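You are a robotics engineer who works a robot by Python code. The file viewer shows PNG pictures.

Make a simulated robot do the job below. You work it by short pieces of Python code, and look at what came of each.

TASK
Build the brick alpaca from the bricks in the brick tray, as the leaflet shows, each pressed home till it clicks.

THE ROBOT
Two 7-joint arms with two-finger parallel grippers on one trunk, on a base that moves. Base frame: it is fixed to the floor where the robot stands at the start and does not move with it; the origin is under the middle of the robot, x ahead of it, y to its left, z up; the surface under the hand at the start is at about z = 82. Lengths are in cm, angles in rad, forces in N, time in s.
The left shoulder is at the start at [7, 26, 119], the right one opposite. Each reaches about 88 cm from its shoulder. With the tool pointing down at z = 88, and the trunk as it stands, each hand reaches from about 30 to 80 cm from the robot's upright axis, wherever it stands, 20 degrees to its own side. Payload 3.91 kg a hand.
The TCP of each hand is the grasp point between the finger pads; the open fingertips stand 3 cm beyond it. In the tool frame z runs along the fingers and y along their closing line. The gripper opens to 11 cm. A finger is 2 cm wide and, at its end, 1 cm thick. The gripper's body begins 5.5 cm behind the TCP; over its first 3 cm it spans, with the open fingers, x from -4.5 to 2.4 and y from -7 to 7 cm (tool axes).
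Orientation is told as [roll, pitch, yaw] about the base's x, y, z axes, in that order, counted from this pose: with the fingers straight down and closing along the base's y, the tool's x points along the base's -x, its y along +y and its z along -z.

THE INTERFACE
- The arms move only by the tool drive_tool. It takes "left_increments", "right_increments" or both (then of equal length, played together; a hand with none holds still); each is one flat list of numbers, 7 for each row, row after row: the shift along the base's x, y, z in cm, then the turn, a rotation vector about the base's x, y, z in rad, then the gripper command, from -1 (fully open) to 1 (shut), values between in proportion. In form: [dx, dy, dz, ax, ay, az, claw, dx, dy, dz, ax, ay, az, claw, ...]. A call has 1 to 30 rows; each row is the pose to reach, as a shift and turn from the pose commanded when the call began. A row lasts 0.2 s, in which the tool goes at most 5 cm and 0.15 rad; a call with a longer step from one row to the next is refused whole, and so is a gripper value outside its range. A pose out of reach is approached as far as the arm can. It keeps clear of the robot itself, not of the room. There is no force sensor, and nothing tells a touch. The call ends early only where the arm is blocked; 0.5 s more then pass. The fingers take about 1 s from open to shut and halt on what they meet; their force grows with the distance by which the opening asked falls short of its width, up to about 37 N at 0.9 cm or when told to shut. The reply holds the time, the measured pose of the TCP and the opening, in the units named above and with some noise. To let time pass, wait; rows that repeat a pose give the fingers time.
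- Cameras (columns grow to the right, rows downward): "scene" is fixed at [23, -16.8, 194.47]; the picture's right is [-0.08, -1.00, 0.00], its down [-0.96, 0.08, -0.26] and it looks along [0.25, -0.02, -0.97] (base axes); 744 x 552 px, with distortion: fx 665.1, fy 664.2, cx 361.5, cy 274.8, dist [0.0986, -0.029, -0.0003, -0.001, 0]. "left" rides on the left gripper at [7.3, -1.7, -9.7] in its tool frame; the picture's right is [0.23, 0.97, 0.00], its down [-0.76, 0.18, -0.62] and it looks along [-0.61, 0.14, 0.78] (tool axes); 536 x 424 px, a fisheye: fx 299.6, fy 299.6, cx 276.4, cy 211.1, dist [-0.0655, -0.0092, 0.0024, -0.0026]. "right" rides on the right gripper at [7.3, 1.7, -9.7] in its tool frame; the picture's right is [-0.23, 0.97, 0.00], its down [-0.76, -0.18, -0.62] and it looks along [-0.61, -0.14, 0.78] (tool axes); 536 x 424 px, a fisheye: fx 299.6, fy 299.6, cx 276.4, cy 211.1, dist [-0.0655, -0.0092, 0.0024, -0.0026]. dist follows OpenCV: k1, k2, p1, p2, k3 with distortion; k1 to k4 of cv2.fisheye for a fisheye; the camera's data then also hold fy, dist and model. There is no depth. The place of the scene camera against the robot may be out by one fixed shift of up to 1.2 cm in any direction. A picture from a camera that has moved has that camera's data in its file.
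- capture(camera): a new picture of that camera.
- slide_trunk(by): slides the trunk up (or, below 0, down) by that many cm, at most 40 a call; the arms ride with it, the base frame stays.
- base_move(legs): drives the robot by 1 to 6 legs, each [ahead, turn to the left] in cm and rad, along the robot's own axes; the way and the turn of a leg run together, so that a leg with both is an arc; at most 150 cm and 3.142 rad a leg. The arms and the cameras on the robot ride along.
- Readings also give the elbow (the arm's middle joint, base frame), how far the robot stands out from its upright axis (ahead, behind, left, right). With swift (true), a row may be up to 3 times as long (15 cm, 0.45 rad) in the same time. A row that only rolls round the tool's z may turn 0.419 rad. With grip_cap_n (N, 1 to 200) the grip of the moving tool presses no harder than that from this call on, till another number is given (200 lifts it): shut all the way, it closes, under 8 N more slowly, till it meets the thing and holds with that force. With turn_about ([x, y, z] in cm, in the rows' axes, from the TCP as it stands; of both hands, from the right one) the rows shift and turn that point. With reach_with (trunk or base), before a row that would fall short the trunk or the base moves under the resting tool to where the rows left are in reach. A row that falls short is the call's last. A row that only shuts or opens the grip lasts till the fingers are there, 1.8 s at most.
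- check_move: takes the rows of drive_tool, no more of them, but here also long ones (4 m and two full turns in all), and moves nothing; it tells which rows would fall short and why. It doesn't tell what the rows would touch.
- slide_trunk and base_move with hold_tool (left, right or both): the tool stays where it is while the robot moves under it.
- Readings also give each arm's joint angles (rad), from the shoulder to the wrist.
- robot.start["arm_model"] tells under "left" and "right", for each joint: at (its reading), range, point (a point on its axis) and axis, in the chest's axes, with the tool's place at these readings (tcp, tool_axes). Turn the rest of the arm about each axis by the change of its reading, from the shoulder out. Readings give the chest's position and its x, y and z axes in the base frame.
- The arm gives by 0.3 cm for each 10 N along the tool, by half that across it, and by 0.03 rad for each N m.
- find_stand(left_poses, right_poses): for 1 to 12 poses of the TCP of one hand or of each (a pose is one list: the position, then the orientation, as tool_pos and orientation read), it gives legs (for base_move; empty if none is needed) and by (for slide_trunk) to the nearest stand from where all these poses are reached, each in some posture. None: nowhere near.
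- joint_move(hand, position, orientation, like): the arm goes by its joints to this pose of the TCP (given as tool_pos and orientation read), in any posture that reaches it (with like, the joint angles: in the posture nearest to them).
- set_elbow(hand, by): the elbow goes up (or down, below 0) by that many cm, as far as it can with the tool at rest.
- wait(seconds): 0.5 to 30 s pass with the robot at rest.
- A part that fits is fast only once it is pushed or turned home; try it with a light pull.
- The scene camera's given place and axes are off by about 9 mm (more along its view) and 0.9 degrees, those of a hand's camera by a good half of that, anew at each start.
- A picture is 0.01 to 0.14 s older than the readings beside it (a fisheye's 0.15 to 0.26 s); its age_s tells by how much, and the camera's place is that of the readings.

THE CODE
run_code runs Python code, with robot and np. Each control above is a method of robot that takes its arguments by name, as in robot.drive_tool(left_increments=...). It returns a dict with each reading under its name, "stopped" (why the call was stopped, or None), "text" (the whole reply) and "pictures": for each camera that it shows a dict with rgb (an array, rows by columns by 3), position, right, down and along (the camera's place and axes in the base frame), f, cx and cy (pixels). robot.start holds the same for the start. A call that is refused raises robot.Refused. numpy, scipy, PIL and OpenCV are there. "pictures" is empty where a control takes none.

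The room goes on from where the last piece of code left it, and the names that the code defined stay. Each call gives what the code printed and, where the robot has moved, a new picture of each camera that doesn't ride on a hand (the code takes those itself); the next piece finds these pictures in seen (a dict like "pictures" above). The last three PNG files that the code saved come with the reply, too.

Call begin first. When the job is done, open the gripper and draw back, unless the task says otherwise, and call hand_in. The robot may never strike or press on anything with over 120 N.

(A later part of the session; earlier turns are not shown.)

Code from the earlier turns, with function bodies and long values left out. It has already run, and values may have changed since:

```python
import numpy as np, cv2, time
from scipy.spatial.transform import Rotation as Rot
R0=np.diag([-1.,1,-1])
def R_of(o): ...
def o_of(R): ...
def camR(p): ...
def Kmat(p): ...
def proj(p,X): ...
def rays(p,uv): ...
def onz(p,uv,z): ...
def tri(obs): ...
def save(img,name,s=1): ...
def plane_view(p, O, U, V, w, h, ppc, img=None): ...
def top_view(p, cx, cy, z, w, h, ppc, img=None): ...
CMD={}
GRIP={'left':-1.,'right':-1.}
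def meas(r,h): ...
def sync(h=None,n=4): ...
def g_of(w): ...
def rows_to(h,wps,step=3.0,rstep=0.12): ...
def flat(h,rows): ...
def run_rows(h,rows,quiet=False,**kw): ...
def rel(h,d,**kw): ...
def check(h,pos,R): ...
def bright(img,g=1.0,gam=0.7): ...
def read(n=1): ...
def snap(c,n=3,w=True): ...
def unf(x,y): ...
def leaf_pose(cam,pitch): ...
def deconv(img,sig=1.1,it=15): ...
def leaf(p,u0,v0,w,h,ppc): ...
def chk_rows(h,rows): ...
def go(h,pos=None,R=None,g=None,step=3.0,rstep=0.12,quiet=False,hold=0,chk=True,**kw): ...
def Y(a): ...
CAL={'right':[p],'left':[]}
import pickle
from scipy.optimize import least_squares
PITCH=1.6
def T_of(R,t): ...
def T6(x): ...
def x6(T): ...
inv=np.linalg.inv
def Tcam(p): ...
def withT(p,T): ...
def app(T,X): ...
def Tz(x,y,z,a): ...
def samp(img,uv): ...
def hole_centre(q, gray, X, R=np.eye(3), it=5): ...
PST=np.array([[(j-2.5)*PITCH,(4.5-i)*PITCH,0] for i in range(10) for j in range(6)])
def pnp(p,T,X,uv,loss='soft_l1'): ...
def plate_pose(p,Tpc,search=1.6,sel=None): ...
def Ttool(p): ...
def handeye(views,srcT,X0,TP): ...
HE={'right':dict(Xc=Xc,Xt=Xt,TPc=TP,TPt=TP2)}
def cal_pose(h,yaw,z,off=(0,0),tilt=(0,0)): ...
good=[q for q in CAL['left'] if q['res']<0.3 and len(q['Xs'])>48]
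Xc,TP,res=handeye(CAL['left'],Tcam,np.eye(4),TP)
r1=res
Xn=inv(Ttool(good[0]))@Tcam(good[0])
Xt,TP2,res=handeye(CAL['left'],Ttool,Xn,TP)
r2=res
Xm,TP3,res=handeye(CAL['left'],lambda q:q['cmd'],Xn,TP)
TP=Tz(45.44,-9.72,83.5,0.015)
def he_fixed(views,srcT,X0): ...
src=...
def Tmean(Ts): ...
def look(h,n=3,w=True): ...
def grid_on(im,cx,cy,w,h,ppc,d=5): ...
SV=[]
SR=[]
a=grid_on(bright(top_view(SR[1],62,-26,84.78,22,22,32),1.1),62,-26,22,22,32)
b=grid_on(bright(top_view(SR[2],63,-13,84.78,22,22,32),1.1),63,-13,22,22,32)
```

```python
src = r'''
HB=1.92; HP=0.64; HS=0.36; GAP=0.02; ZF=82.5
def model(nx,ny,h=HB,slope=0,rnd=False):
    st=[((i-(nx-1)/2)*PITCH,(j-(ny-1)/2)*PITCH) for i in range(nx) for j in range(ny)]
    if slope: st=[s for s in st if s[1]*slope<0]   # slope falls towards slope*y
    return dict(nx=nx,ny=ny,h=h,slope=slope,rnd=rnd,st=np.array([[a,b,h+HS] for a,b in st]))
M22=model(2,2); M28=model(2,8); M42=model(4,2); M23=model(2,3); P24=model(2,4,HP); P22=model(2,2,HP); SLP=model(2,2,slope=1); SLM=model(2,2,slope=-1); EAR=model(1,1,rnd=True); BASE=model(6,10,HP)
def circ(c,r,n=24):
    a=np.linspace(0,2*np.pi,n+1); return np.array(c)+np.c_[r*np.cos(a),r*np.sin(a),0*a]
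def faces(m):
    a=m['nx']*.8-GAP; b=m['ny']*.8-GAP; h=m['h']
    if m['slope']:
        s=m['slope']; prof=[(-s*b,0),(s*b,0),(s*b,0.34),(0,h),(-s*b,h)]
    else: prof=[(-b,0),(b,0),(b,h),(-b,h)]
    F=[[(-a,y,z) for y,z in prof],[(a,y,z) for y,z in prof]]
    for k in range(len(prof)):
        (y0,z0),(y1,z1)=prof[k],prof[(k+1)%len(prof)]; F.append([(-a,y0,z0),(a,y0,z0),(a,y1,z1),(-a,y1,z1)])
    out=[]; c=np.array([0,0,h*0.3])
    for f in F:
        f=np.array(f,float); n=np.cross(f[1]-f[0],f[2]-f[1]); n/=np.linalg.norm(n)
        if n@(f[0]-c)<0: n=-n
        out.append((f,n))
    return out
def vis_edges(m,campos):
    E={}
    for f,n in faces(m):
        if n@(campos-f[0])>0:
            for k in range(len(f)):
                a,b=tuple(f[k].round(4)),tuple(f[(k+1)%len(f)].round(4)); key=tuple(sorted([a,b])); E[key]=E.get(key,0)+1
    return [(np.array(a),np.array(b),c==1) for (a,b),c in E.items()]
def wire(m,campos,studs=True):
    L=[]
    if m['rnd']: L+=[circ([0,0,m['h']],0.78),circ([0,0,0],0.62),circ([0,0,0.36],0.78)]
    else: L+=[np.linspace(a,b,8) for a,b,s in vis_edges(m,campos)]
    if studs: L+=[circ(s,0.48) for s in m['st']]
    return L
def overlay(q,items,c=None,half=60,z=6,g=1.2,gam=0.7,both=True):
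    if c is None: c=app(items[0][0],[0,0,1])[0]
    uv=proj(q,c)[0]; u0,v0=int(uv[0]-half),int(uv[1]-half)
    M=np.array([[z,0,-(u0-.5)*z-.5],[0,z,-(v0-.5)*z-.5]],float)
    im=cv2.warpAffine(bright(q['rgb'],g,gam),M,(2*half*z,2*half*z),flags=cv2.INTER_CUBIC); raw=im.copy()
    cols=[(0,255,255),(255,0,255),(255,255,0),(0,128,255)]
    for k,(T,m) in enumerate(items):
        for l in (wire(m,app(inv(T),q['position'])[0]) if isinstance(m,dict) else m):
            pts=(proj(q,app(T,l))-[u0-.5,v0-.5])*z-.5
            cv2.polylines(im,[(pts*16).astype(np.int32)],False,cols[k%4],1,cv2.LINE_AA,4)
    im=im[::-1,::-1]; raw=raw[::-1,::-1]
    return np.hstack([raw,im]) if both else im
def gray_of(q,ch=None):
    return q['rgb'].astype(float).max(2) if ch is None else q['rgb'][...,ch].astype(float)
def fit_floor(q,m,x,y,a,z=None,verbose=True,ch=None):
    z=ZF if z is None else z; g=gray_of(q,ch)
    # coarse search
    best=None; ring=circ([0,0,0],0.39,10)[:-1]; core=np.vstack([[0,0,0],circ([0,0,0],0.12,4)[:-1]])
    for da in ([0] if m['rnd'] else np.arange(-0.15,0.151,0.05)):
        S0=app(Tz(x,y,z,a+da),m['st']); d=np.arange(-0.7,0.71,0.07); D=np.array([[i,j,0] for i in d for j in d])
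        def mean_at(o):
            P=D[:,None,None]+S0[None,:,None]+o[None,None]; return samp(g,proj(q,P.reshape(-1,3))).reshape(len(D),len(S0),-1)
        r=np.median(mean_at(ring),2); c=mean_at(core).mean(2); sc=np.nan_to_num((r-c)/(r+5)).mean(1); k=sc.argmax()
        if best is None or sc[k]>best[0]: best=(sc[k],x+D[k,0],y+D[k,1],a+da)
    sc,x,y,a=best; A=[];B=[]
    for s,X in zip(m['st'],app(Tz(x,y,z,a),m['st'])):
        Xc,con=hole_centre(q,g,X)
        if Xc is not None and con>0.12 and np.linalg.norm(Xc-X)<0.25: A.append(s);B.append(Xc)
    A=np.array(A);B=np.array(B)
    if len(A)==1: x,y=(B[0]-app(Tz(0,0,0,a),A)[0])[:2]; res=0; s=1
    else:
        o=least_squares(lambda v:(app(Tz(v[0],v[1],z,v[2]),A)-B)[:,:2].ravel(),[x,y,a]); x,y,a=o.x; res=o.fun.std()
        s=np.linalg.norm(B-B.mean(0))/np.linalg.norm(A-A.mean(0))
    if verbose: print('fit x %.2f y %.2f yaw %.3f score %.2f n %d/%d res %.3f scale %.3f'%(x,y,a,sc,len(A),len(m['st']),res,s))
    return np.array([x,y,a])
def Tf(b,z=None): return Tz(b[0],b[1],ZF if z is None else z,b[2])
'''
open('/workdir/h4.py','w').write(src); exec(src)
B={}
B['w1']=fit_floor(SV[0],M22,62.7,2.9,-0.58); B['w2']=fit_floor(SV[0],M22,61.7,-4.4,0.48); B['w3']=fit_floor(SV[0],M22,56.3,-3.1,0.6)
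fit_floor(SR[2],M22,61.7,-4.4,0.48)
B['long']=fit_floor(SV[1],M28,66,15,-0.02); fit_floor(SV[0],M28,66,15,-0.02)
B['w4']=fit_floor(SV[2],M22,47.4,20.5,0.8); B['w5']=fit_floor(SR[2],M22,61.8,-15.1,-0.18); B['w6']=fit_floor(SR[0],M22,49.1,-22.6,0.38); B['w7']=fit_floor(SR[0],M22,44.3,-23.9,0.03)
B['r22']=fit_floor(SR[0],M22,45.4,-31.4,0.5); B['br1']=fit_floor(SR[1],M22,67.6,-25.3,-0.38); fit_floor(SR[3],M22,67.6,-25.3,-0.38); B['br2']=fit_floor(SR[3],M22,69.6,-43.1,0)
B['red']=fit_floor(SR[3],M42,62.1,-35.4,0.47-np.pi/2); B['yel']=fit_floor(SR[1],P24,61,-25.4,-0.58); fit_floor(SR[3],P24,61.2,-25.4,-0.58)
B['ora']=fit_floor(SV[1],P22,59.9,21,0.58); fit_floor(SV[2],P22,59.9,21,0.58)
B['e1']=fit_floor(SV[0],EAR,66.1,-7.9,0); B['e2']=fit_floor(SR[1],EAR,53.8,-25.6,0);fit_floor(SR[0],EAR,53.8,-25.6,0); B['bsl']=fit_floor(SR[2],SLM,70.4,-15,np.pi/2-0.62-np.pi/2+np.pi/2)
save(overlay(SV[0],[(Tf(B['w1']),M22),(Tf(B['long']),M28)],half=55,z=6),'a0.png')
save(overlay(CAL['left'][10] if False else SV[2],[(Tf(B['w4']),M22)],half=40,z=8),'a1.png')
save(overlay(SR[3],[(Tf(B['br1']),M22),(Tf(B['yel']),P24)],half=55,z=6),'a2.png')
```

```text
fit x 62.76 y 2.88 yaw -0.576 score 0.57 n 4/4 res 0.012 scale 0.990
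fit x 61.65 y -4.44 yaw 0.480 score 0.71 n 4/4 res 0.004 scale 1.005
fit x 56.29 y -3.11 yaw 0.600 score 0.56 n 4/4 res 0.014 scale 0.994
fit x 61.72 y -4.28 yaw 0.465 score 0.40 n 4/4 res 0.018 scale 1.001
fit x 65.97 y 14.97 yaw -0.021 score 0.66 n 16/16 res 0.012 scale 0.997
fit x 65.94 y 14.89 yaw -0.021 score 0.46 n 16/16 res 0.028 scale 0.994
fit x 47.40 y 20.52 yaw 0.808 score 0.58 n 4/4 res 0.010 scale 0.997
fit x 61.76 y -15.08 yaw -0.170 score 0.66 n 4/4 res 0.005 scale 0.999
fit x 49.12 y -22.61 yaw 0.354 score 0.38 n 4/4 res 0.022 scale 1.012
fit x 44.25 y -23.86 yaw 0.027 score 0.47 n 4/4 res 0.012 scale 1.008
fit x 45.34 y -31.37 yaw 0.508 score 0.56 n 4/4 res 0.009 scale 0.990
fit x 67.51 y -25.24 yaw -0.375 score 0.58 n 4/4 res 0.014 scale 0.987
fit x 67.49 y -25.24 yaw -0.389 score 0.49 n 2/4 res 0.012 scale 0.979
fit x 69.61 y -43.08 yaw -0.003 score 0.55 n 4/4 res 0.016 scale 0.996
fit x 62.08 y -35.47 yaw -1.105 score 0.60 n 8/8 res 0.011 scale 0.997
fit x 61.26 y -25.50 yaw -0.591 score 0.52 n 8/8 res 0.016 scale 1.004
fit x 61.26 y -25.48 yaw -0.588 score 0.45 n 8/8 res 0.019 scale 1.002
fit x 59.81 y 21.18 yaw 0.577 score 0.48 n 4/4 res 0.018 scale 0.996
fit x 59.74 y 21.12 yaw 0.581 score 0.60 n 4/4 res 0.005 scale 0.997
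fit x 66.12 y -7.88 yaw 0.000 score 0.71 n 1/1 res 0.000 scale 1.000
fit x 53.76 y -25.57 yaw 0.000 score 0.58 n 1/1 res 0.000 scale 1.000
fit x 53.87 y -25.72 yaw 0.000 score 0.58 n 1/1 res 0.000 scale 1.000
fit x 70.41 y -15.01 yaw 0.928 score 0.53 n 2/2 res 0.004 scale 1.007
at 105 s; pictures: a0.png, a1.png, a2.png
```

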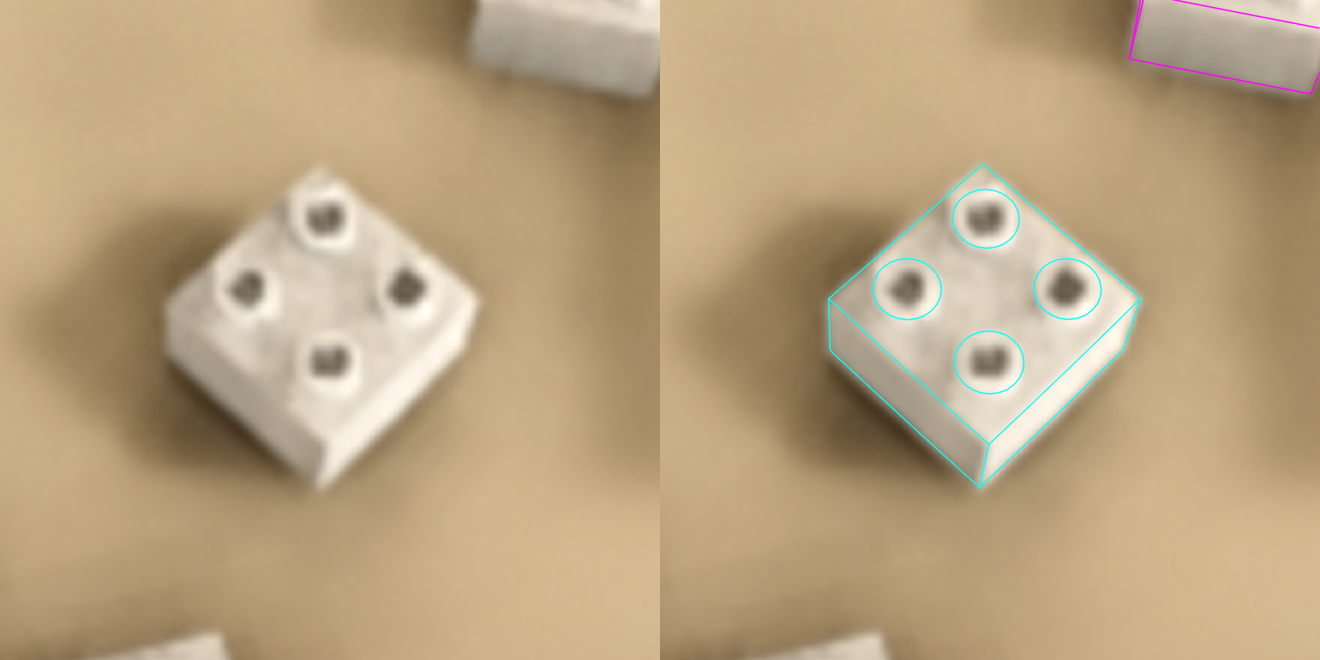

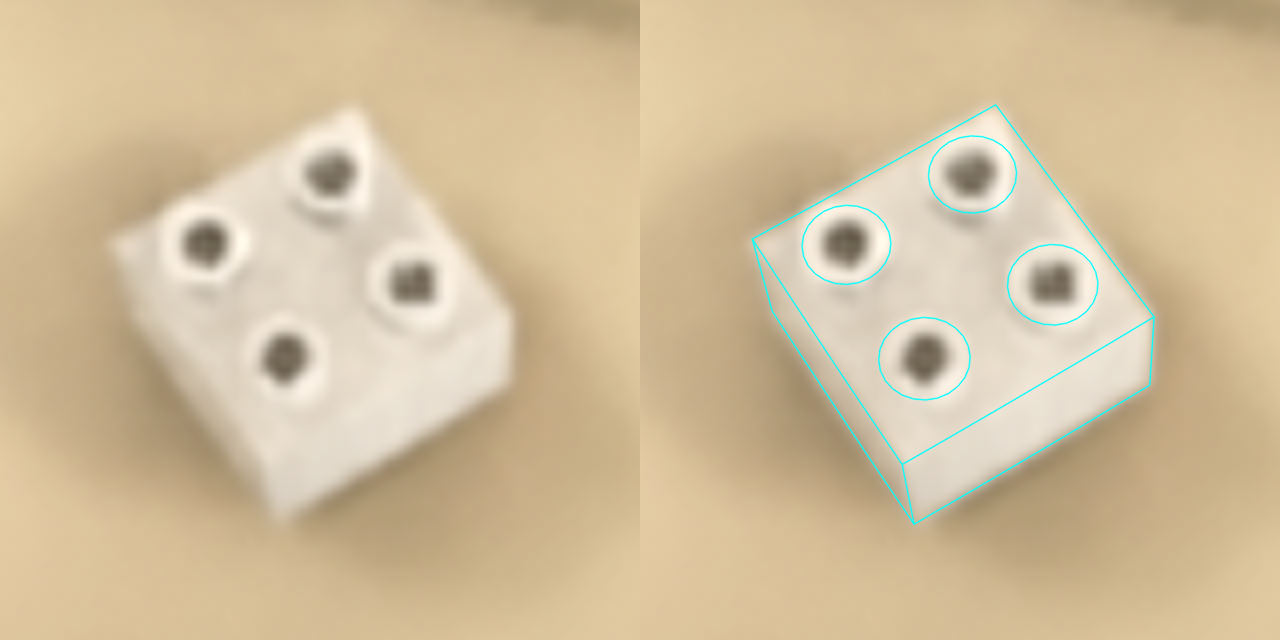

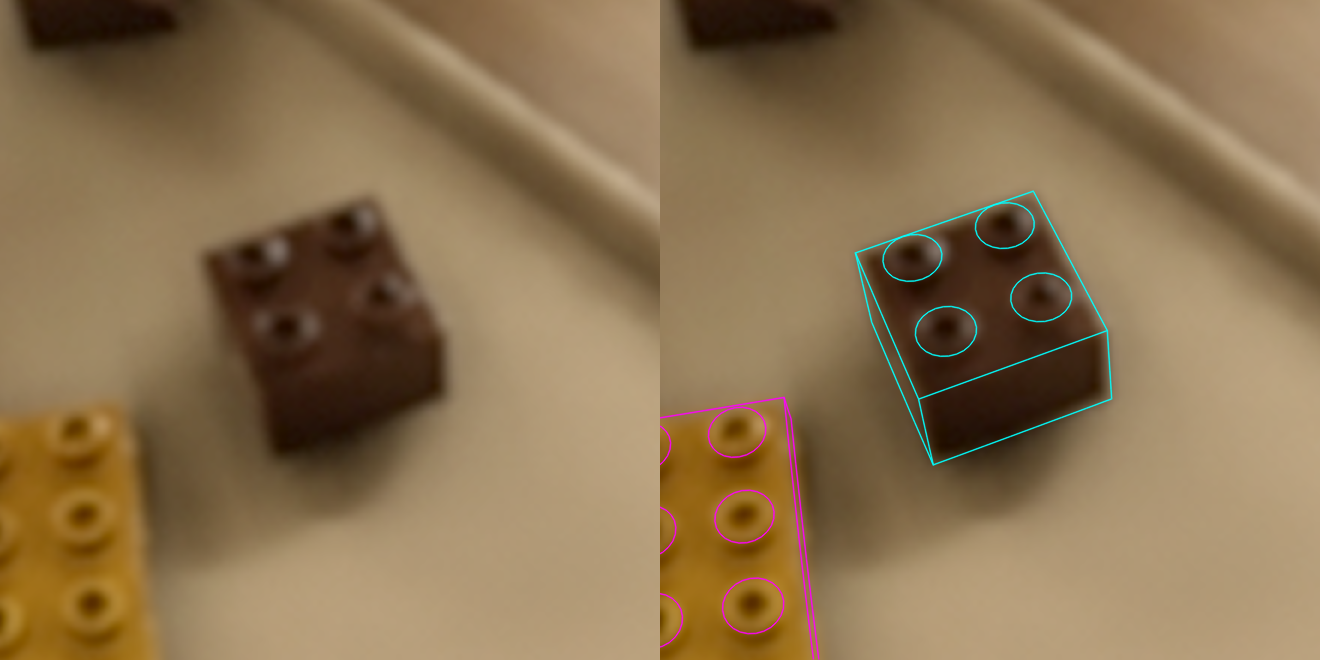

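```python
def locate(q,sel=None,verbose=False):
    T,Xs,uv,res=plate_pose(q,inv(TP)@Tcam(q),search=0,sel=sel)
    if verbose: print('plate n',len(Xs),'res',res.std().round(2),'shift',(TP@T)[:3,3].round(2)-q['position'].round(2))
    return withT(q,TP@T)
def tool_of(q): return Tcam(q)@inv(HE[q['hand']]['Xt'])
def touch(h,y):
    c=app(TP,[0,y,0])[0]
    go(h,[c[0],c[1],92],Y(1.585),g=1.0); go(h,[c[0],c[1],87.3],step=2)
    for z in [87.0,86.8,86.6,86.45,86.3,86.15,86.0,86.3,86.6,87.0]:
        go(h,[c[0],c[1],z],quiet=True); q=look(h); ql=locate(q)
        print(z,'read',(q['tp']-[c[0],c[1],0]).round(2),'cam',(tool_of(q)[:3,3]-[c[0],c[1],0]).round(2),'pnp',(tool_of(ql)[:3,3]-[c[0],c[1],0]).round(3),o_of(tool_of(ql)[:3,:3]).round(4),q['w'])
    return ql
go('right',[52,-20,98],Y(1.585))
ql=touch('right',1.6)
fing=[np.array([[-1,-1,3],[1,-1,3],[1,1,3],[-1,1,3],[-1,-1,3]]),np.array([[1,0,3],[1,0,-3]])]
save(overlay(ql,[(tool_of(ql),fing)],c=app(tool_of(ql),[0,0,2])[0],half=55,z=6),'a0.png')
```

```text
right at [ 52.05 -19.85  97.89] [-0.003 -0.005  1.583] w 11.01 err [ 0.05  0.15 -0.11] [ 0.005 -0.003 -0.002] t 107.2
right at [45.3  -8.13 91.95] [-0.001 -0.001  1.581] w 0.0 err [-0.12 -0.01 -0.05] [ 0.001 -0.001 -0.004] t 108.8
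right at [45.53 -8.09 87.22] [ 0.001 -0.003  1.581] w 0.0 err [ 0.11  0.03 -0.08] [ 0.003  0.001 -0.004] t 109.9
87.0 read [ 0.09 -0.12 86.97] cam [ 0.05 -0.07 86.96] pnp [ 0.09  -0.042 86.887] [-0.0018 -0.0022  1.5817] 0.0
86.8 read [ 0.07  0.03 86.67] cam [ 0.16  0.09 86.71] pnp [ 0.131  0.024 86.711] [-0.0018 -0.0012  1.5819] 0.0
86.6 read [ 0.17  0.05 86.64] cam [ 0.15  0.04 86.64] pnp [ 0.152  0.019 86.634] [-0.0001 -0.0009  1.5819] 0.0
86.45 read [ 0.17  0.05 86.64] cam [ 0.15  0.05 86.64] pnp [ 0.157  0.024 86.63 ] [0.0015 0.0005 1.5817] 0.0
86.3 read [ 0.17  0.05 86.64] cam [ 0.15  0.05 86.64] pnp [ 0.152  0.022 86.632] [-0.0001  0.      1.5818] 0.0
86.15 read [ 0.17  0.05 86.64] cam [ 0.15  0.05 86.64] pnp [ 0.151  0.023 86.631] [-0.0005  0.      1.5817] 0.0
86.0 read [ 0.17  0.06 86.64] cam [ 0.15  0.05 86.64] pnp [ 0.15   0.024 86.632] [-0.0007  0.0001  1.5817] 0.0
86.3 read [ 0.17  0.06 86.64] cam [ 0.15  0.05 86.64] pnp [ 0.151  0.023 86.633] [-0.0002 -0.0002  1.5818] 0.0
86.6 read [ 0.17  0.   86.64] cam [ 0.15 -0.   86.64] pnp [ 0.149  0.015 86.639] [-0.0009 -0.0025  1.5819] 0.0
87.0 read [ 0.15 -0.03 86.8 ] cam [ 0.17 -0.03 86.92] pnp [ 0.174  0.008 86.853] [ 0.0003 -0.0002  1.5816] 0.0
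at 120 s; pictures: scene, a0.png
```

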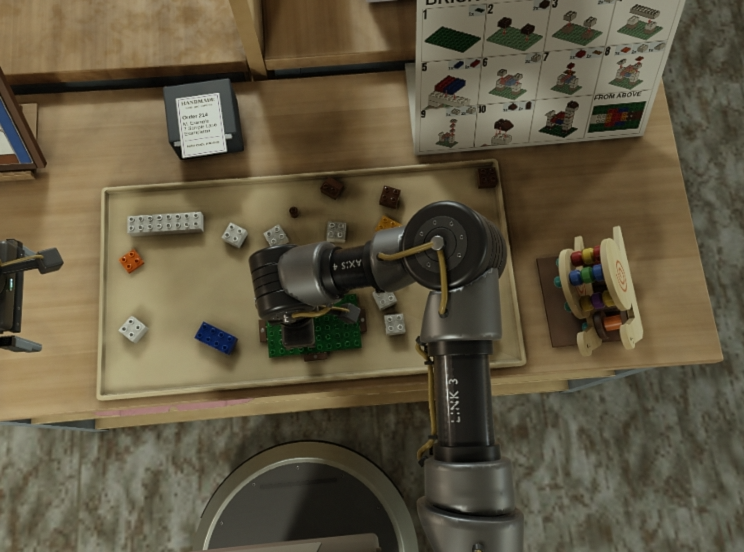

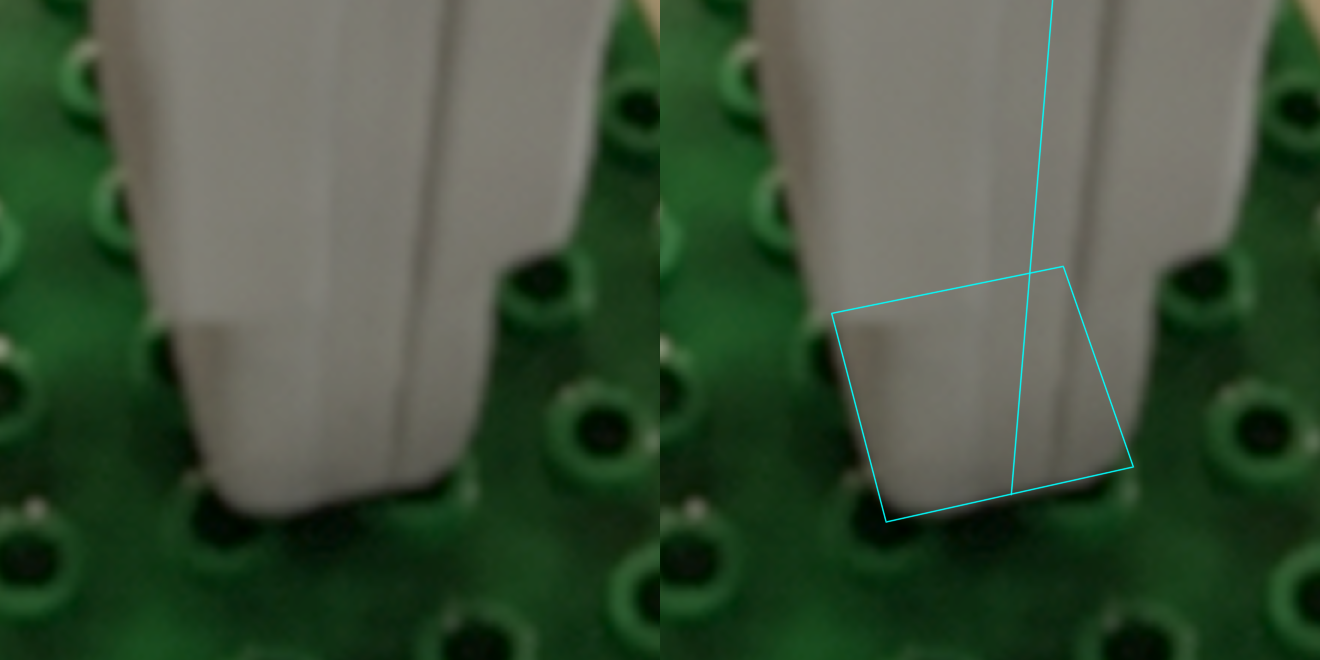

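```python
src = r'''
TIP={'right':3.13,'left':3.1}
PLACED=[]   # (name, T in base frame, model)
def seat(ic,jc,z):
    # ic, jc: centre in stud numbers (i 0..9 tail to head, j 0..5), z: height of the underside over the plate's face
    return TP@Tz((jc-2.5)*PITCH,(4.5-ic)*PITCH,z-HS,0)
def box_of(m,studs=True):
    a=m['nx']*.8; b=m['ny']*.8; return np.array([-a,-b,0]),np.array([a,b,m['h']+(HS if studs else 0)])
def hits(o,P,T,lo,hi):
    Ti=inv(T); o=app(Ti,o)[0]; d=app(Ti,P)-o; d[np.abs(d)<1e-9]=1e-9
    t0=(lo-o)/d; t1=(hi-o)/d; tn=np.minimum(t0,t1).max(1); tf=np.maximum(t0,t1).min(1)
    return (tn<tf)&(tn<0.999)&(tf>0)
def hand_boxes(q):
    Tt=tool_of(q); w=q['w']/2
    return [(Tt,np.array([-1.1,w-.05,0.8]),np.array([1.1,w+1.1,3.15])),(Tt,np.array([-1.1,-w-1.1,0.8]),np.array([1.1,-w+.05,3.15])),
            (Tt,np.array([-1.2,w-.05,-6]),np.array([1.2,w+1.6,1.2])),(Tt,np.array([-1.2,-w-1.6,-6]),np.array([1.2,-w+.05,1.2])),
            (Tt,np.array([-4.5,-7.5,-9]),np.array([2.4,7.5,-5.2]))]
def visible(q,X,boxes,r=0.55):
    ok=np.ones(len(X),bool)
    for o in np.vstack([[0,0,0],circ([0,0,0],r,8)[:-1]]):
        P=X+o+[0,0,0.03]
        for T,lo,hi in boxes: ok&=~hits(q['position'],P,T,lo,hi)
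        uv=proj(q,P); ok&=(uv[:,0]>3)&(uv[:,0]<532)&(uv[:,1]>2)&(uv[:,1]<420)&(np.hypot(uv[:,0]-276,uv[:,1]-211)<275)
    return ok
def locate(q,extra=[],verbose=False,use_bricks=True):
    q0=q; X=[app(TP,PST)]; 
    if use_bricks: X+=[app(T,m['st']) for n,T,m in PLACED]
    X=np.vstack(X); g=gray_of(q)
    for k in range(3):
        boxes=[(T,)+box_of(m) for n,T,m in PLACED]+hand_boxes(q)+[(Tcam(q)@Tcb,)+box_of(m) for Tcb,m in extra]
        A=[];uv=[]
        for P in X[visible(q,X,boxes)]:
            Xc,con=hole_centre(q,g,P)
            if Xc is None or con<0.2 or np.linalg.norm(Xc-P)>(0.4 if k==0 else 0.12): continue
            A.append(P); uv.append(proj(q,Xc)[0])
        A=np.array(A); uv=np.array(uv)
        if len(A)<6: print('only',len(A),'studs seen'); q=dict(q0); q['n']=len(A); return q
        T0=Tcam(q0); Tt0=tool_of(q0); Xt=HE[q['hand']]['Xt']
        def f(x):
            r=(proj(withT(q,Tt0@T6(x)@Xt),A)-uv).ravel()
            return np.r_[r,x[:3]/0.15*0.25,x[3:]/0.005*0.25]
        s=least_squares(f,np.zeros(6),loss='soft_l1',f_scale=0.3); q=withT(q0,Tt0@T6(s.x)@Xt)
    q['n']=len(A); q['res']=s.fun[:-6].std(); q['A']=A
    if verbose: print('studs',len(A),'res %.2f'%q['res'],'shift',(tool_of(q)[:3,3]-tool_of(q0)[:3,3]).round(2))
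    return q
def yaw_of(T): return np.arctan2(T[1,0],T[0,0])
def wrap(a): return (a+np.pi)%(2*np.pi)-np.pi
def travel(h,pos,yaw,g=None,zs=None,quiet=True):
    # up, across (turning the short way within 0..5 rad), down
    p0,Rc=CMD[h]; y0=o_of(Rc)[2]; y0=y0+2*np.pi if y0<-1.0 else y0
    zs=max(zs if zs else ZSAFE,pos[2]); g=GRIP[h] if g is None else g; W=[]
    if p0[2]<zs-0.01: W.append(([p0[0],p0[1],zs],Rc,GRIP[h]))
    z0=max(zs,p0[2]); n=int(np.ceil(abs(yaw-y0)/1.5+1e-6))
    for k in range(1,n+1):
        s=k/n; W.append(([p0[0]+(pos[0]-p0[0])*s,p0[1]+(pos[1]-p0[1])*s,z0+(zs-z0)*s],Y(y0+(yaw-y0)*s),g))
    if pos[2]<zs-0.01: W+= [W[-1],(pos,Y(yaw),g)]
    rows=rows_to(h,W,2.5,0.12); t=chk_rows(h,rows)
    if 'every row is in reach' not in t: print(t); raise RuntimeError('not in reach; nothing moved')
    return run_rows(h,rows,quiet)
ZSAFE=94
def servo_pick(h,name,m,gy,ztcp,off=(0,0),tol=0.06,n=3,zf=None):
    # brings the tool over the brick (offset off in the brick's axes), at TCP height ztcp; gy: the gripper's yaw less the brick's
    for k in range(n):
        q=look(h); b=fit_floor(q,m,*B[name],z=zf); B[name]=b
        Tt=tool_of(q); c=app(Tf(b),[off[0],off[1],0])[0]; e=np.r_[c[:2],ztcp]-Tt[:3,3]
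        Rg=Y(b[2]+gy); er=Rot.from_matrix(Rg@Tt[:3,:3].T).as_rotvec()
        print('  err',e.round(2),er.round(3))
        if np.abs(e[:2]).max()<tol and abs(e[2])<0.12 and np.abs(er).max()<0.008: break
        if k<n-1 or np.abs(e).max()>0.15: go(h,CMD[h][0]+e,Rot.from_rotvec(er).as_matrix()@CMD[h][1],quiet=True,step=1.5)
    return q
'''
open('/workdir/h5.py','w').write(src); exec(src)
rel('right',[0,0,5],quiet=True)
b=B['br1']; travel('right',[b[0],b[1],90],b[2]+np.pi,g=g_of(5.0))
q=servo_pick('right','br1',M22,np.pi,88.6); print(q['w'])
save(overlay(q,[(Tf(B['br1']),M22)],half=80,z=4),'a0.png')
```

```text
fit x 67.67 y -25.17 yaw -0.382 score 0.69 n 4/4 res 0.007 scale 1.006
  err [-0.02 -0.14 -1.46] [-0.002 -0.001 -0.009]
fit x 67.64 y -25.20 yaw -0.375 score 0.70 n 4/4 res 0.005 scale 1.003
  err [ 0.07 -0.04 -0.  ] [-0.004  0.     0.006]
fit x 67.57 y -25.19 yaw -0.376 score 0.68 n 4/4 res 0.008 scale 1.007
  err [0.02 0.06 0.02] [ 0.007 -0.002  0.007]
5.02
at 127 s; pictures: scene, a0.png
```

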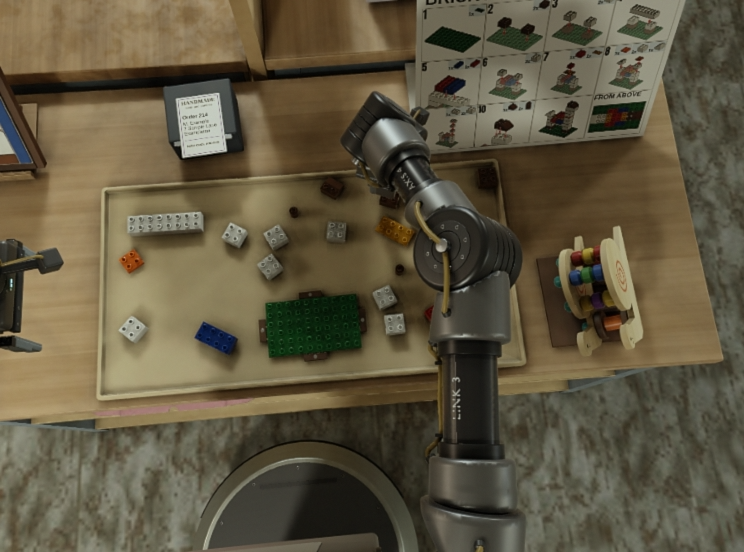

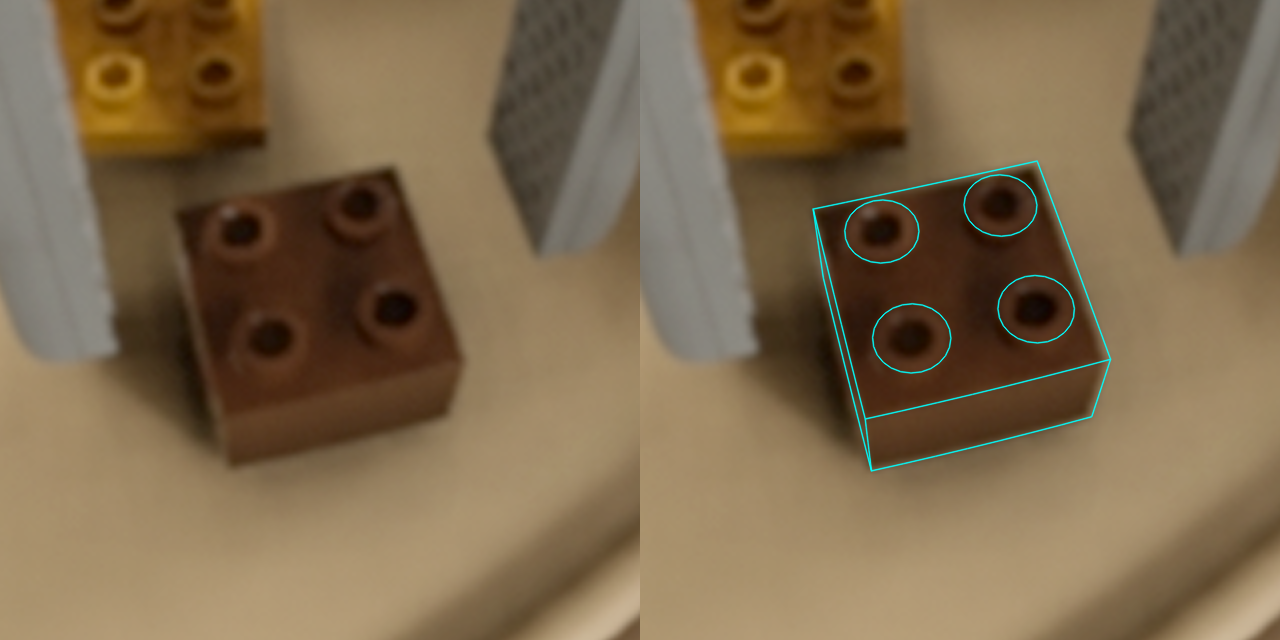

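```python
src = r'''
HELD={}
def grip(h,g,hold=0,**kw):
    return run_rows(h,[(CMD[h][0],CMD[h][1],g)]*(1+hold),True,**kw)
def inhand(q,m,Tcb,free='xyY',verbose=True,ch=None):
    # refits the held brick from its stud holes; free: x,y,z shifts in its own axes, Y yaw, r p tilts
    g=gray_of(q,ch); T=Tcam(q)@Tcb; idx=[{'x':0,'y':1,'z':2,'r':3,'p':4,'Y':5}[c] for c in free]
    for k in range(2):
        A=[];uv=[]
        for s,X in zip(m['st'],app(T,m['st'])):
            if not visible(q,X[None],hand_boxes(q)[2:],0.45)[0]: continue
            Xc,con=hole_centre(q,g,X,T[:3,:3])
            if Xc is not None and con>0.12 and np.linalg.norm(Xc-X)<0.35: A.append(s); uv.append(proj(q,Xc)[0])
        A=np.array(A);uv=np.array(uv)
        def mk(v):
            x=np.zeros(6); x[idx]=v; return T@T6(x)
        s=least_squares(lambda v:(proj(q,app(mk(v),A))-uv).ravel(),np.zeros(len(idx)),loss='soft_l1',f_scale=0.3); T=mk(s.x)
    new=inv(Tcam(q))@T
    if verbose: print('in hand: n',len(A),'res %.2f'%s.fun.std(),'change',x6(inv(Tcb)@new).round(3))
    return new
def show_held(h):
    H=HELD[h]; Ttb=HE[h]['Xt']@H['Tcb']; R=R0@Ttb[:3,:3]
    print('held',H['name'],'in tool axes',Ttb[:3,3].round(3),'angles',Rot.from_matrix(R).as_euler('xyz').round(4))
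def close_on(h,name,m,tipz,zf=None,lift=3.0,**kw):
    zf=ZF if zf is None else zf
    z=zf+tipz+TIP[h]; q=look(h); go(h,CMD[h][0]+[0,0,z-tool_of(q)[2,3]],step=1.0,quiet=True)
    q=look(h); e=z-tool_of(q)[2,3]
    if abs(e)>0.08: rel(h,[0,0,e],quiet=True); q=look(h)
    print('TCP z %.2f (aim %.2f)'%(tool_of(q)[2,3],z)); fit_floor(q,m,*B[name],z=zf)
    r=grip(h,1.0,**kw); q=look(h); print('width',q['w'],'TCP z %.2f'%tool_of(q)[2,3])
    b=fit_floor(q,m,*B[name],z=zf); HELD[h]=dict(name=name,m=m,Tcb=inv(Tcam(q))@Tf(b,zf)); show_held(h)
    if lift:
        rel(h,[0,0,lift],quiet=True,step=1.0); q=look(h)
        HELD[h]['Tcb']=inhand(q,m,HELD[h]['Tcb'],'xy' if m['rnd'] else 'xyY'); show_held(h)
        if not m['rnd'] and len(m['st'])>2: inhand(q,m,HELD[h]['Tcb'],'xyzY')
    return q
def held_view(q,h,extra=[],**kw):
    H=HELD[h]; return overlay(q,[(Tcam(q)@H['Tcb'],H['m'])]+extra,**kw)
'''
open('/workdir/h5.py','a').write(src); exec(src)
q=close_on('right','br1',M22,0.6)
save(held_view(q,'right',half=64,z=5),'a0.png')
```

```text
TCP z 86.24 (aim 86.23)
fit x 67.68 y -25.15 yaw -0.377 score 0.70 n 4/4 res 0.010 scale 1.012
width 3.03 TCP z 86.16
fit x 67.58 y -25.34 yaw -0.371 score 0.68 n 4/4 res 0.013 scale 0.999
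held br1 in tool axes [-0.104 -0.025  3.655] angles [ 0.0072  0.001  -3.1356]
in hand: n 3 res 0.26 change [ 0.002  0.008  0.     0.     0.    -0.013]
held br1 in tool axes [-0.102 -0.033  3.655] angles [0.0072 0.0011 3.1342]
in hand: n 3 res 0.27 change [ 0.066 -0.023  0.1    0.    -0.    -0.003]
at 133 s; pictures: scene, a0.png
```

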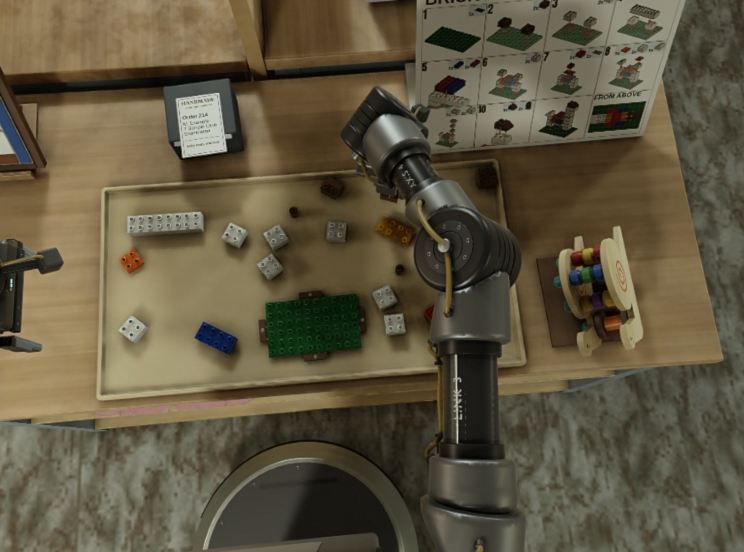

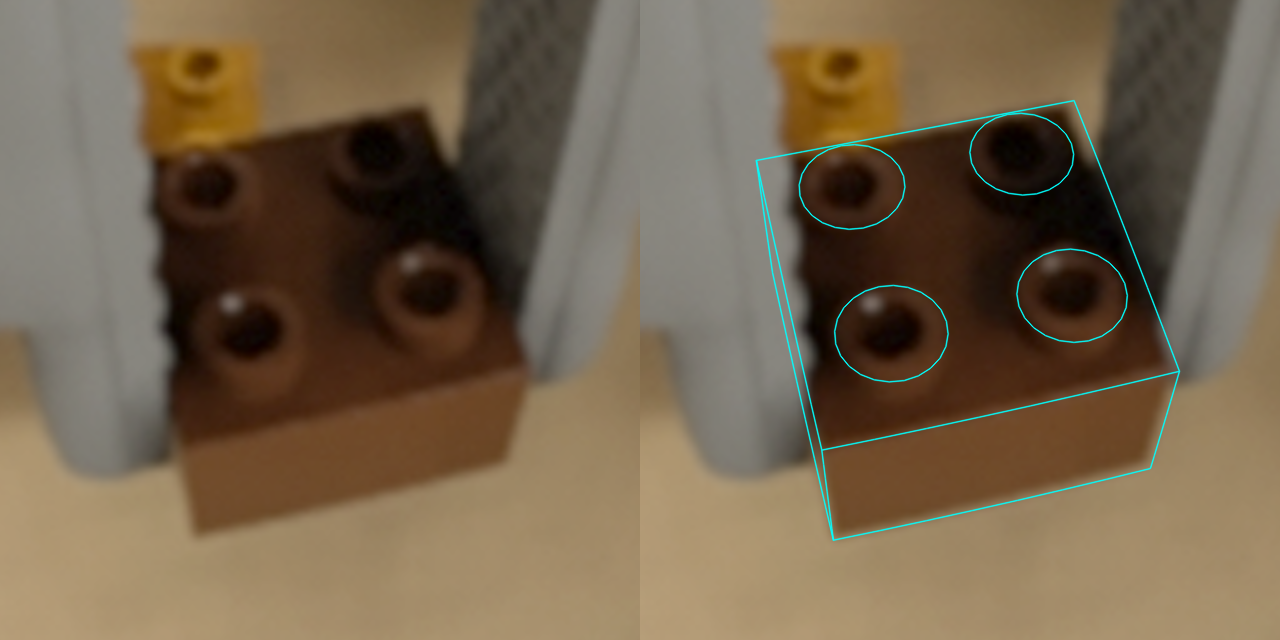

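```python
src = r'''
def held_T(q,h): return Tcam(q)@HELD[h]['Tcb']
def set_target(h,Ts,gyaw=1.585,sym=4):
    H=HELD[h]; Ttb=HE[h]['Xt']@H['Tcb']; best=None
    for k in range(sym):
        T=Ts@Tz(0,0,0,k*2*np.pi/sym); Tt=T@inv(Ttb); y=o_of(Tt[:3,:3])[2]; d=abs(wrap(y-gyaw))
        if best is None or d<best[0]: best=(d,T,Tt,gyaw+wrap(y-gyaw))
    H['T']=best[1]; H['Tt']=best[2]; H['gy']=best[3]; H['Ts']=Ts
    print('tool at seat',best[2][:3,3].round(2),'yaw %.3f'%best[3])
def state(h,refit=None,verbose=True):
    H=HELD[h]; q=locate(look(h),[(H['Tcb'],H['m'])])
    if refit: H['Tcb']=inhand(q,H['m'],H['Tcb'],refit)
    Tb=held_T(q,h); e=Tb[:3,3]-H['T'][:3,3]; er=Rot.from_matrix(Tb[:3,:3]@H['T'][:3,:3].T).as_rotvec()
    push=tool_of(q)[2,3]-CMD[h][0][2]
    if verbose: print('  brick-seat',e.round(3),er.round(4),'studs',q['n'],'res %.2f'%q.get('res',9),'z over cmd %.2f'%push,'read z %.2f'%q['tp'][2],'w',q['w'])
    return q,e,er
def align(h,dz,tol=0.03,rtol=0.005,n=5,gain=0.9):
    for k in range(n):
        q,e,er=state(h); d=np.array([0,0,dz])-e
        if np.abs(d[:2]).max()<tol and abs(d[2])<0.08 and np.abs(er).max()<rtol: break
        if k==n-1: break
        dR=Rot.from_rotvec(-er*gain*(np.abs(er)>rtol*0.6)).as_matrix(); arm=CMD[h][0]-(held_T(q,h)[:3,3]); arm=tool_of(q)[:3,3]-held_T(q,h)[:3,3]
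        go(h,CMD[h][0]+d*[gain,gain,1]+dR@arm-arm,dR@CMD[h][1],quiet=True,step=0.8)
    return q,e,er
def hover(h,dz=1.6,zs=None):
    H=HELD[h]; travel(h,H['Tt'][:3,3]+[0,0,dz],H['gy'],zs=zs)
'''
open('/workdir/h5.py','a').write(src); exec(src)
set_target('right',seat(1.5,2.5,0)); hover('right')
q,e,er=state('right','xyY')
q,e,er=align('right',1.2,tol=0.05,n=3)
q,e,er=align('right',0.55)
save(held_view(q,'right',[(HELD['right']['T'],[circ([a,b,HS],0.48) for a in np.arange(-4,4.1,1.6) for b in np.arange(-4,4.1,1.6)])],half=80,z=4),'a0.png')
```

```text
tool at seat [45.36 -5.02 86.8 ] yaw 1.593
in hand: n 3 res 0.56 change [-0.006 -0.011 -0.     0.     0.    -0.018]
  brick-seat [0.261 0.092 1.565] [ 0.0021 -0.005  -0.0162] studs 28 res 0.17 z over cmd -0.04 read z 88.41 w 3.03
  brick-seat [0.264 0.087 1.581] [ 0.0029 -0.0041 -0.016 ] studs 28 res 0.18 z over cmd -0.02 read z 88.42 w 3.03
  brick-seat [-0.019 -0.022  1.104] [ 0.0017 -0.0011 -0.0023] studs 27 res 0.15 z over cmd -0.11 read z 87.89 w 3.03
  brick-seat [0.022 0.087 1.197] [ 0.0027 -0.0043 -0.0025] studs 28 res 0.16 z over cmd -0.12 read z 88.01 w 3.03
  brick-seat [0.017 0.087 1.195] [ 0.0023 -0.0034 -0.0025] studs 27 res 0.14 z over cmd -0.12 read z 88.00 w 3.03
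  brick-seat [ 0.009 -0.045  0.527] [ 0.0019 -0.0021 -0.0018] studs 27 res 0.19 z over cmd -0.14 read z 87.41 w 3.03
  brick-seat [ 0.016 -0.049  0.515] [ 0.0017 -0.0017 -0.0021] studs 27 res 0.19 z over cmd -0.18 read z 87.41 w 3.03
  brick-seat [-0.036  0.089  0.588] [ 0.0024 -0.0007 -0.0022] studs 27 res 0.16 z over cmd -0.14 read z 87.32 w 3.03
  brick-seat [-0.009  0.004  0.549] [ 0.001  -0.0007 -0.0025] studs 27 res 0.15 z over cmd -0.14 read z 87.25 w 3.03
at 145 s; pictures: scene, a0.png
```

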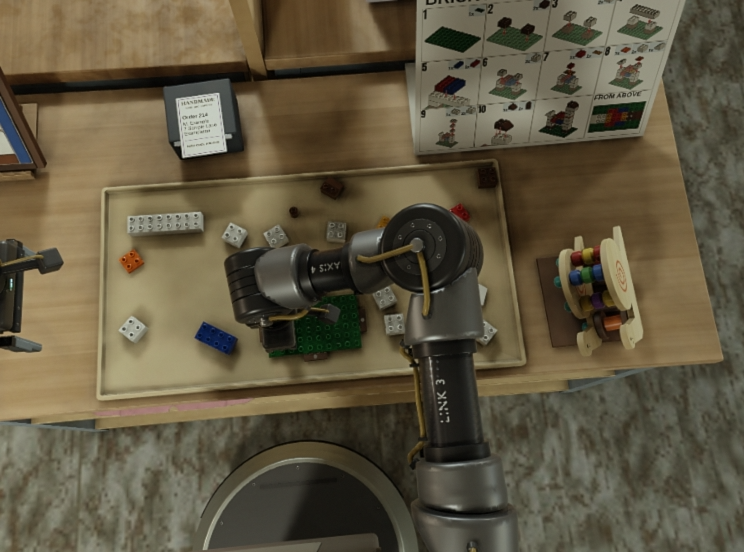

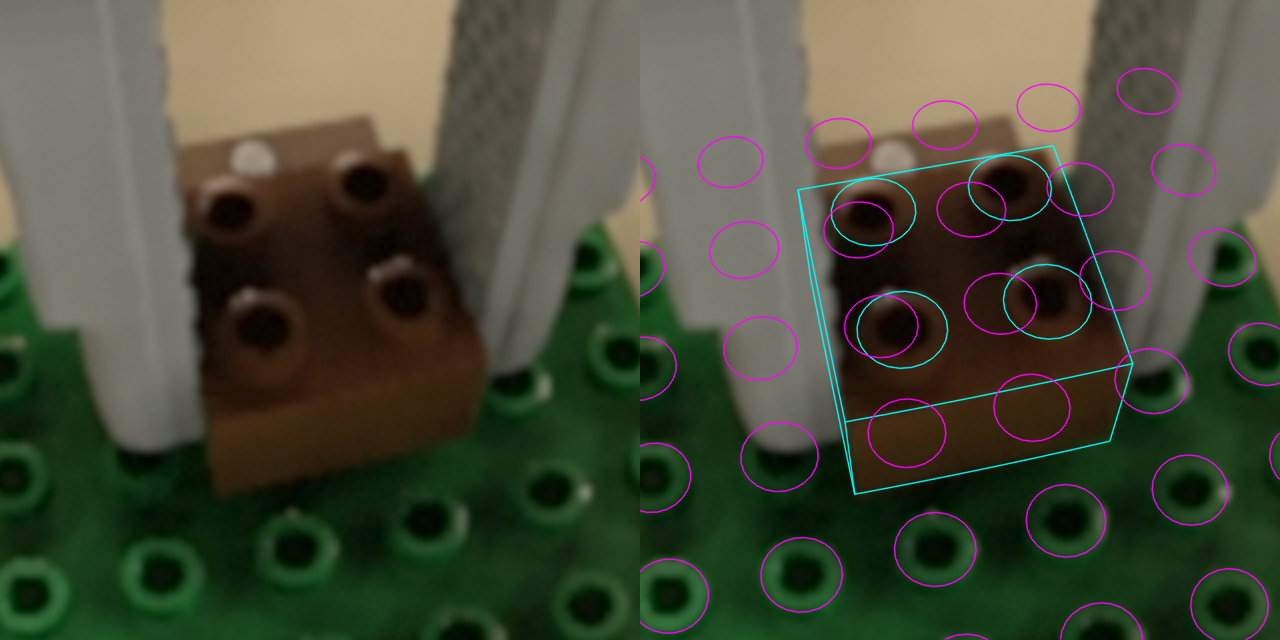

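```python
src = r'''
YAW0={'right':0.0,'left':0.0}
def square(h,keep_pitch=True):
    H=HELD[h]; Ttb=HE[h]['Xt']@H['Tcb']; R=R0@Ttb[:3,:3]; r,p,y=Rot.from_matrix(R).as_euler('xyz')
    y0=np.round(y/(np.pi/2))*np.pi/2; D=Rot.from_matrix(R@Rot.from_euler('z',-y0).as_matrix()).as_rotvec()
    Rn=R0@Rot.from_rotvec([0,D[1]*keep_pitch,YAW0[h]]).as_matrix()@Rot.from_euler('z',y0).as_matrix()
    top=app(Ttb,[0,0,H['m']['h']])[0]; Tn=T_of(Rn,top-Rn@[0,0,H['m']['h']]); H['Tcb']=inv(HE[h]['Xt'])@Tn
'''
open('/workdir/h5.py','a').write(src); exec(src)
square('right'); HELD['right']['Tcb']=inhand(q,M22,HELD['right']['Tcb'],'xy'); show_held('right')
q,e,er=align('right',0.55)
q2=dict(q); q2['rgb']=deconv(snap('right',8)['rgb'],1.0,8)
save(held_view(q2,'right',half=56,z=6,g=1.8),'a0.png')
```

```text
in hand: n 3 res 0.51 change [-0.013 -0.004 -0.    -0.     0.    -0.   ]
held br1 in tool axes [-0.121 -0.005  3.655] angles [0.     0.0011 3.1416]
  brick-seat [-0.032  0.019  0.554] [0.0018 0.0071 0.0233] studs 27 res 0.15 z over cmd -0.14 read z 87.25 w 3.03
  brick-seat [-0.002  0.033  0.533] [0.0022 0.0041 0.0004] studs 28 res 0.13 z over cmd -0.15 read z 87.23 w 3.03
  brick-seat [-0.026 -0.034  0.522] [-0.0005 -0.0049  0.0009] studs 27 res 0.21 z over cmd -0.18 read z 87.44 w 3.03
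  brick-seat [-0.02  -0.022  0.632] [ 0.0019 -0.0012  0.0013] studs 27 res 0.16 z over cmd -0.10 read z 87.52 w 3.03
  brick-seat [-0.022 -0.021  0.628] [ 0.0016 -0.0015  0.0014] studs 27 res 0.14 z over cmd -0.02 read z 87.52 w 3.03
at 150 s; pictures: scene, a0.png
```

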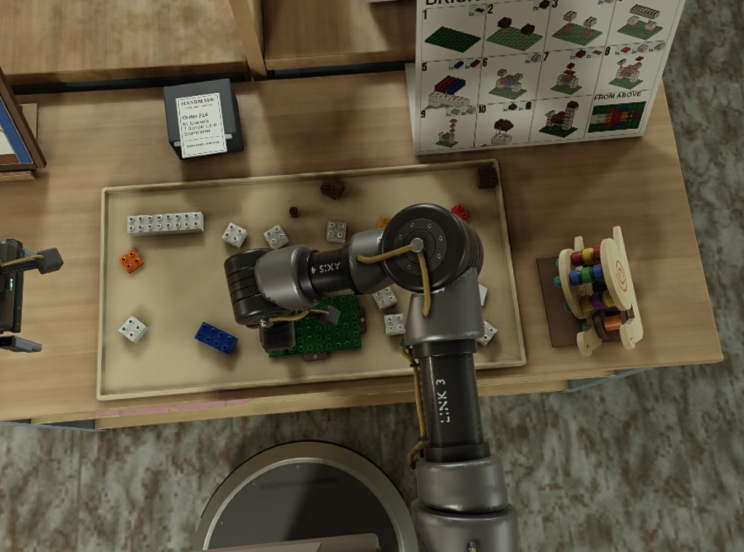

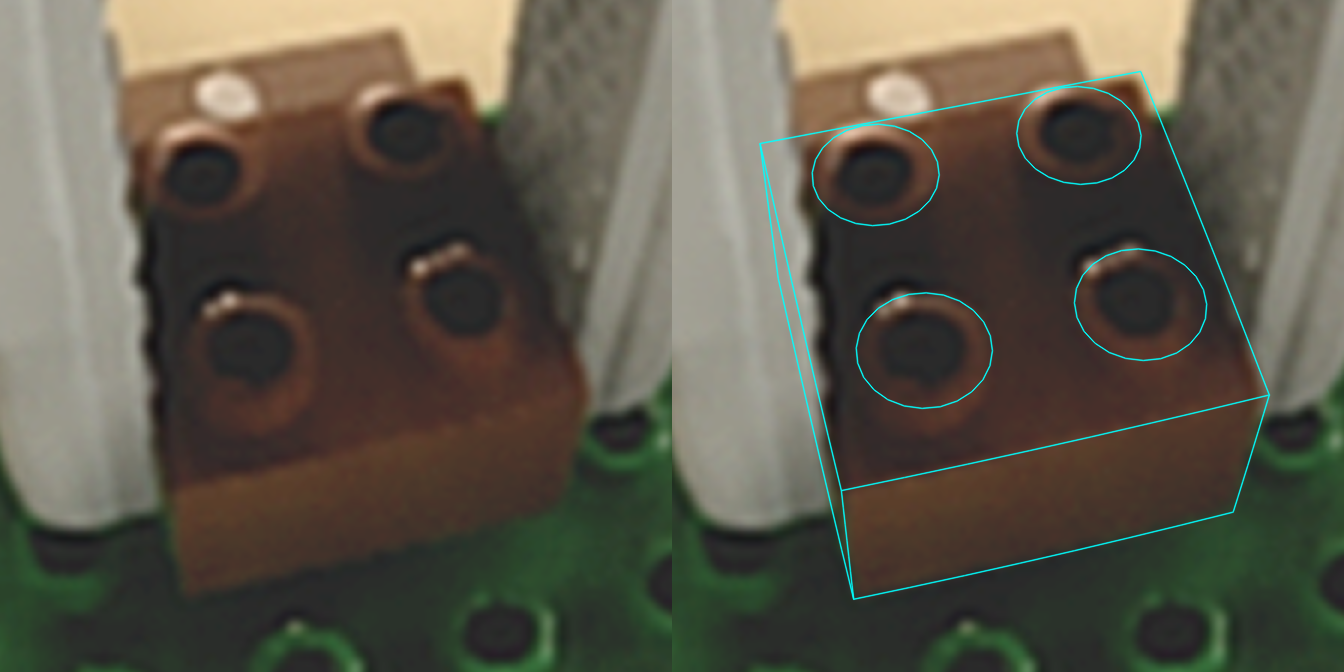

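```python
for d in [0.25,0.2,0.2,0.25,0.3]:
    rel('right',[0,0,-d],quiet=True); q,e,er=state('right')
inhand(q,M22,HELD['right']['Tcb'],'yz');inhand(q,M22,HELD['right']['Tcb'],'xz')
save(held_view(q,'right',half=56,z=6,g=1.8),'a0.png')
```

```text
brick-seat [ 0.001 -0.009  0.341] [ 0.0044 -0.0031 -0.0014] studs 28 res 0.18 z over cmd -0.06 read z 87.13 w 3.03
  brick-seat [ 0.005 -0.009  0.304] [ 0.0056 -0.0042 -0.0019] studs 28 res 0.16 z over cmd 0.11 read z 87.09 w 3.03
  brick-seat [ 0.001 -0.007  0.264] [ 0.0065 -0.0051 -0.0012] studs 28 res 0.16 z over cmd 0.26 read z 87.16 w 3.03
  brick-seat [-0.002 -0.005  0.018] [ 0.0043  0.004  -0.0012] studs 28 res 0.16 z over cmd 0.27 read z 86.79 w 3.03
  brick-seat [-0.001 -0.006  0.017] [ 0.0041  0.0035 -0.0011] studs 28 res 0.18 z over cmd 0.57 read z 86.79 w 3.03
in hand: n 3 res 0.59 change [ 0.    -0.016  0.004  0.     0.     0.   ]
in hand: n 3 res 0.58 change [-0.038 -0.    -0.059  0.     0.     0.   ]
at 155 s; pictures: scene, a0.png
```

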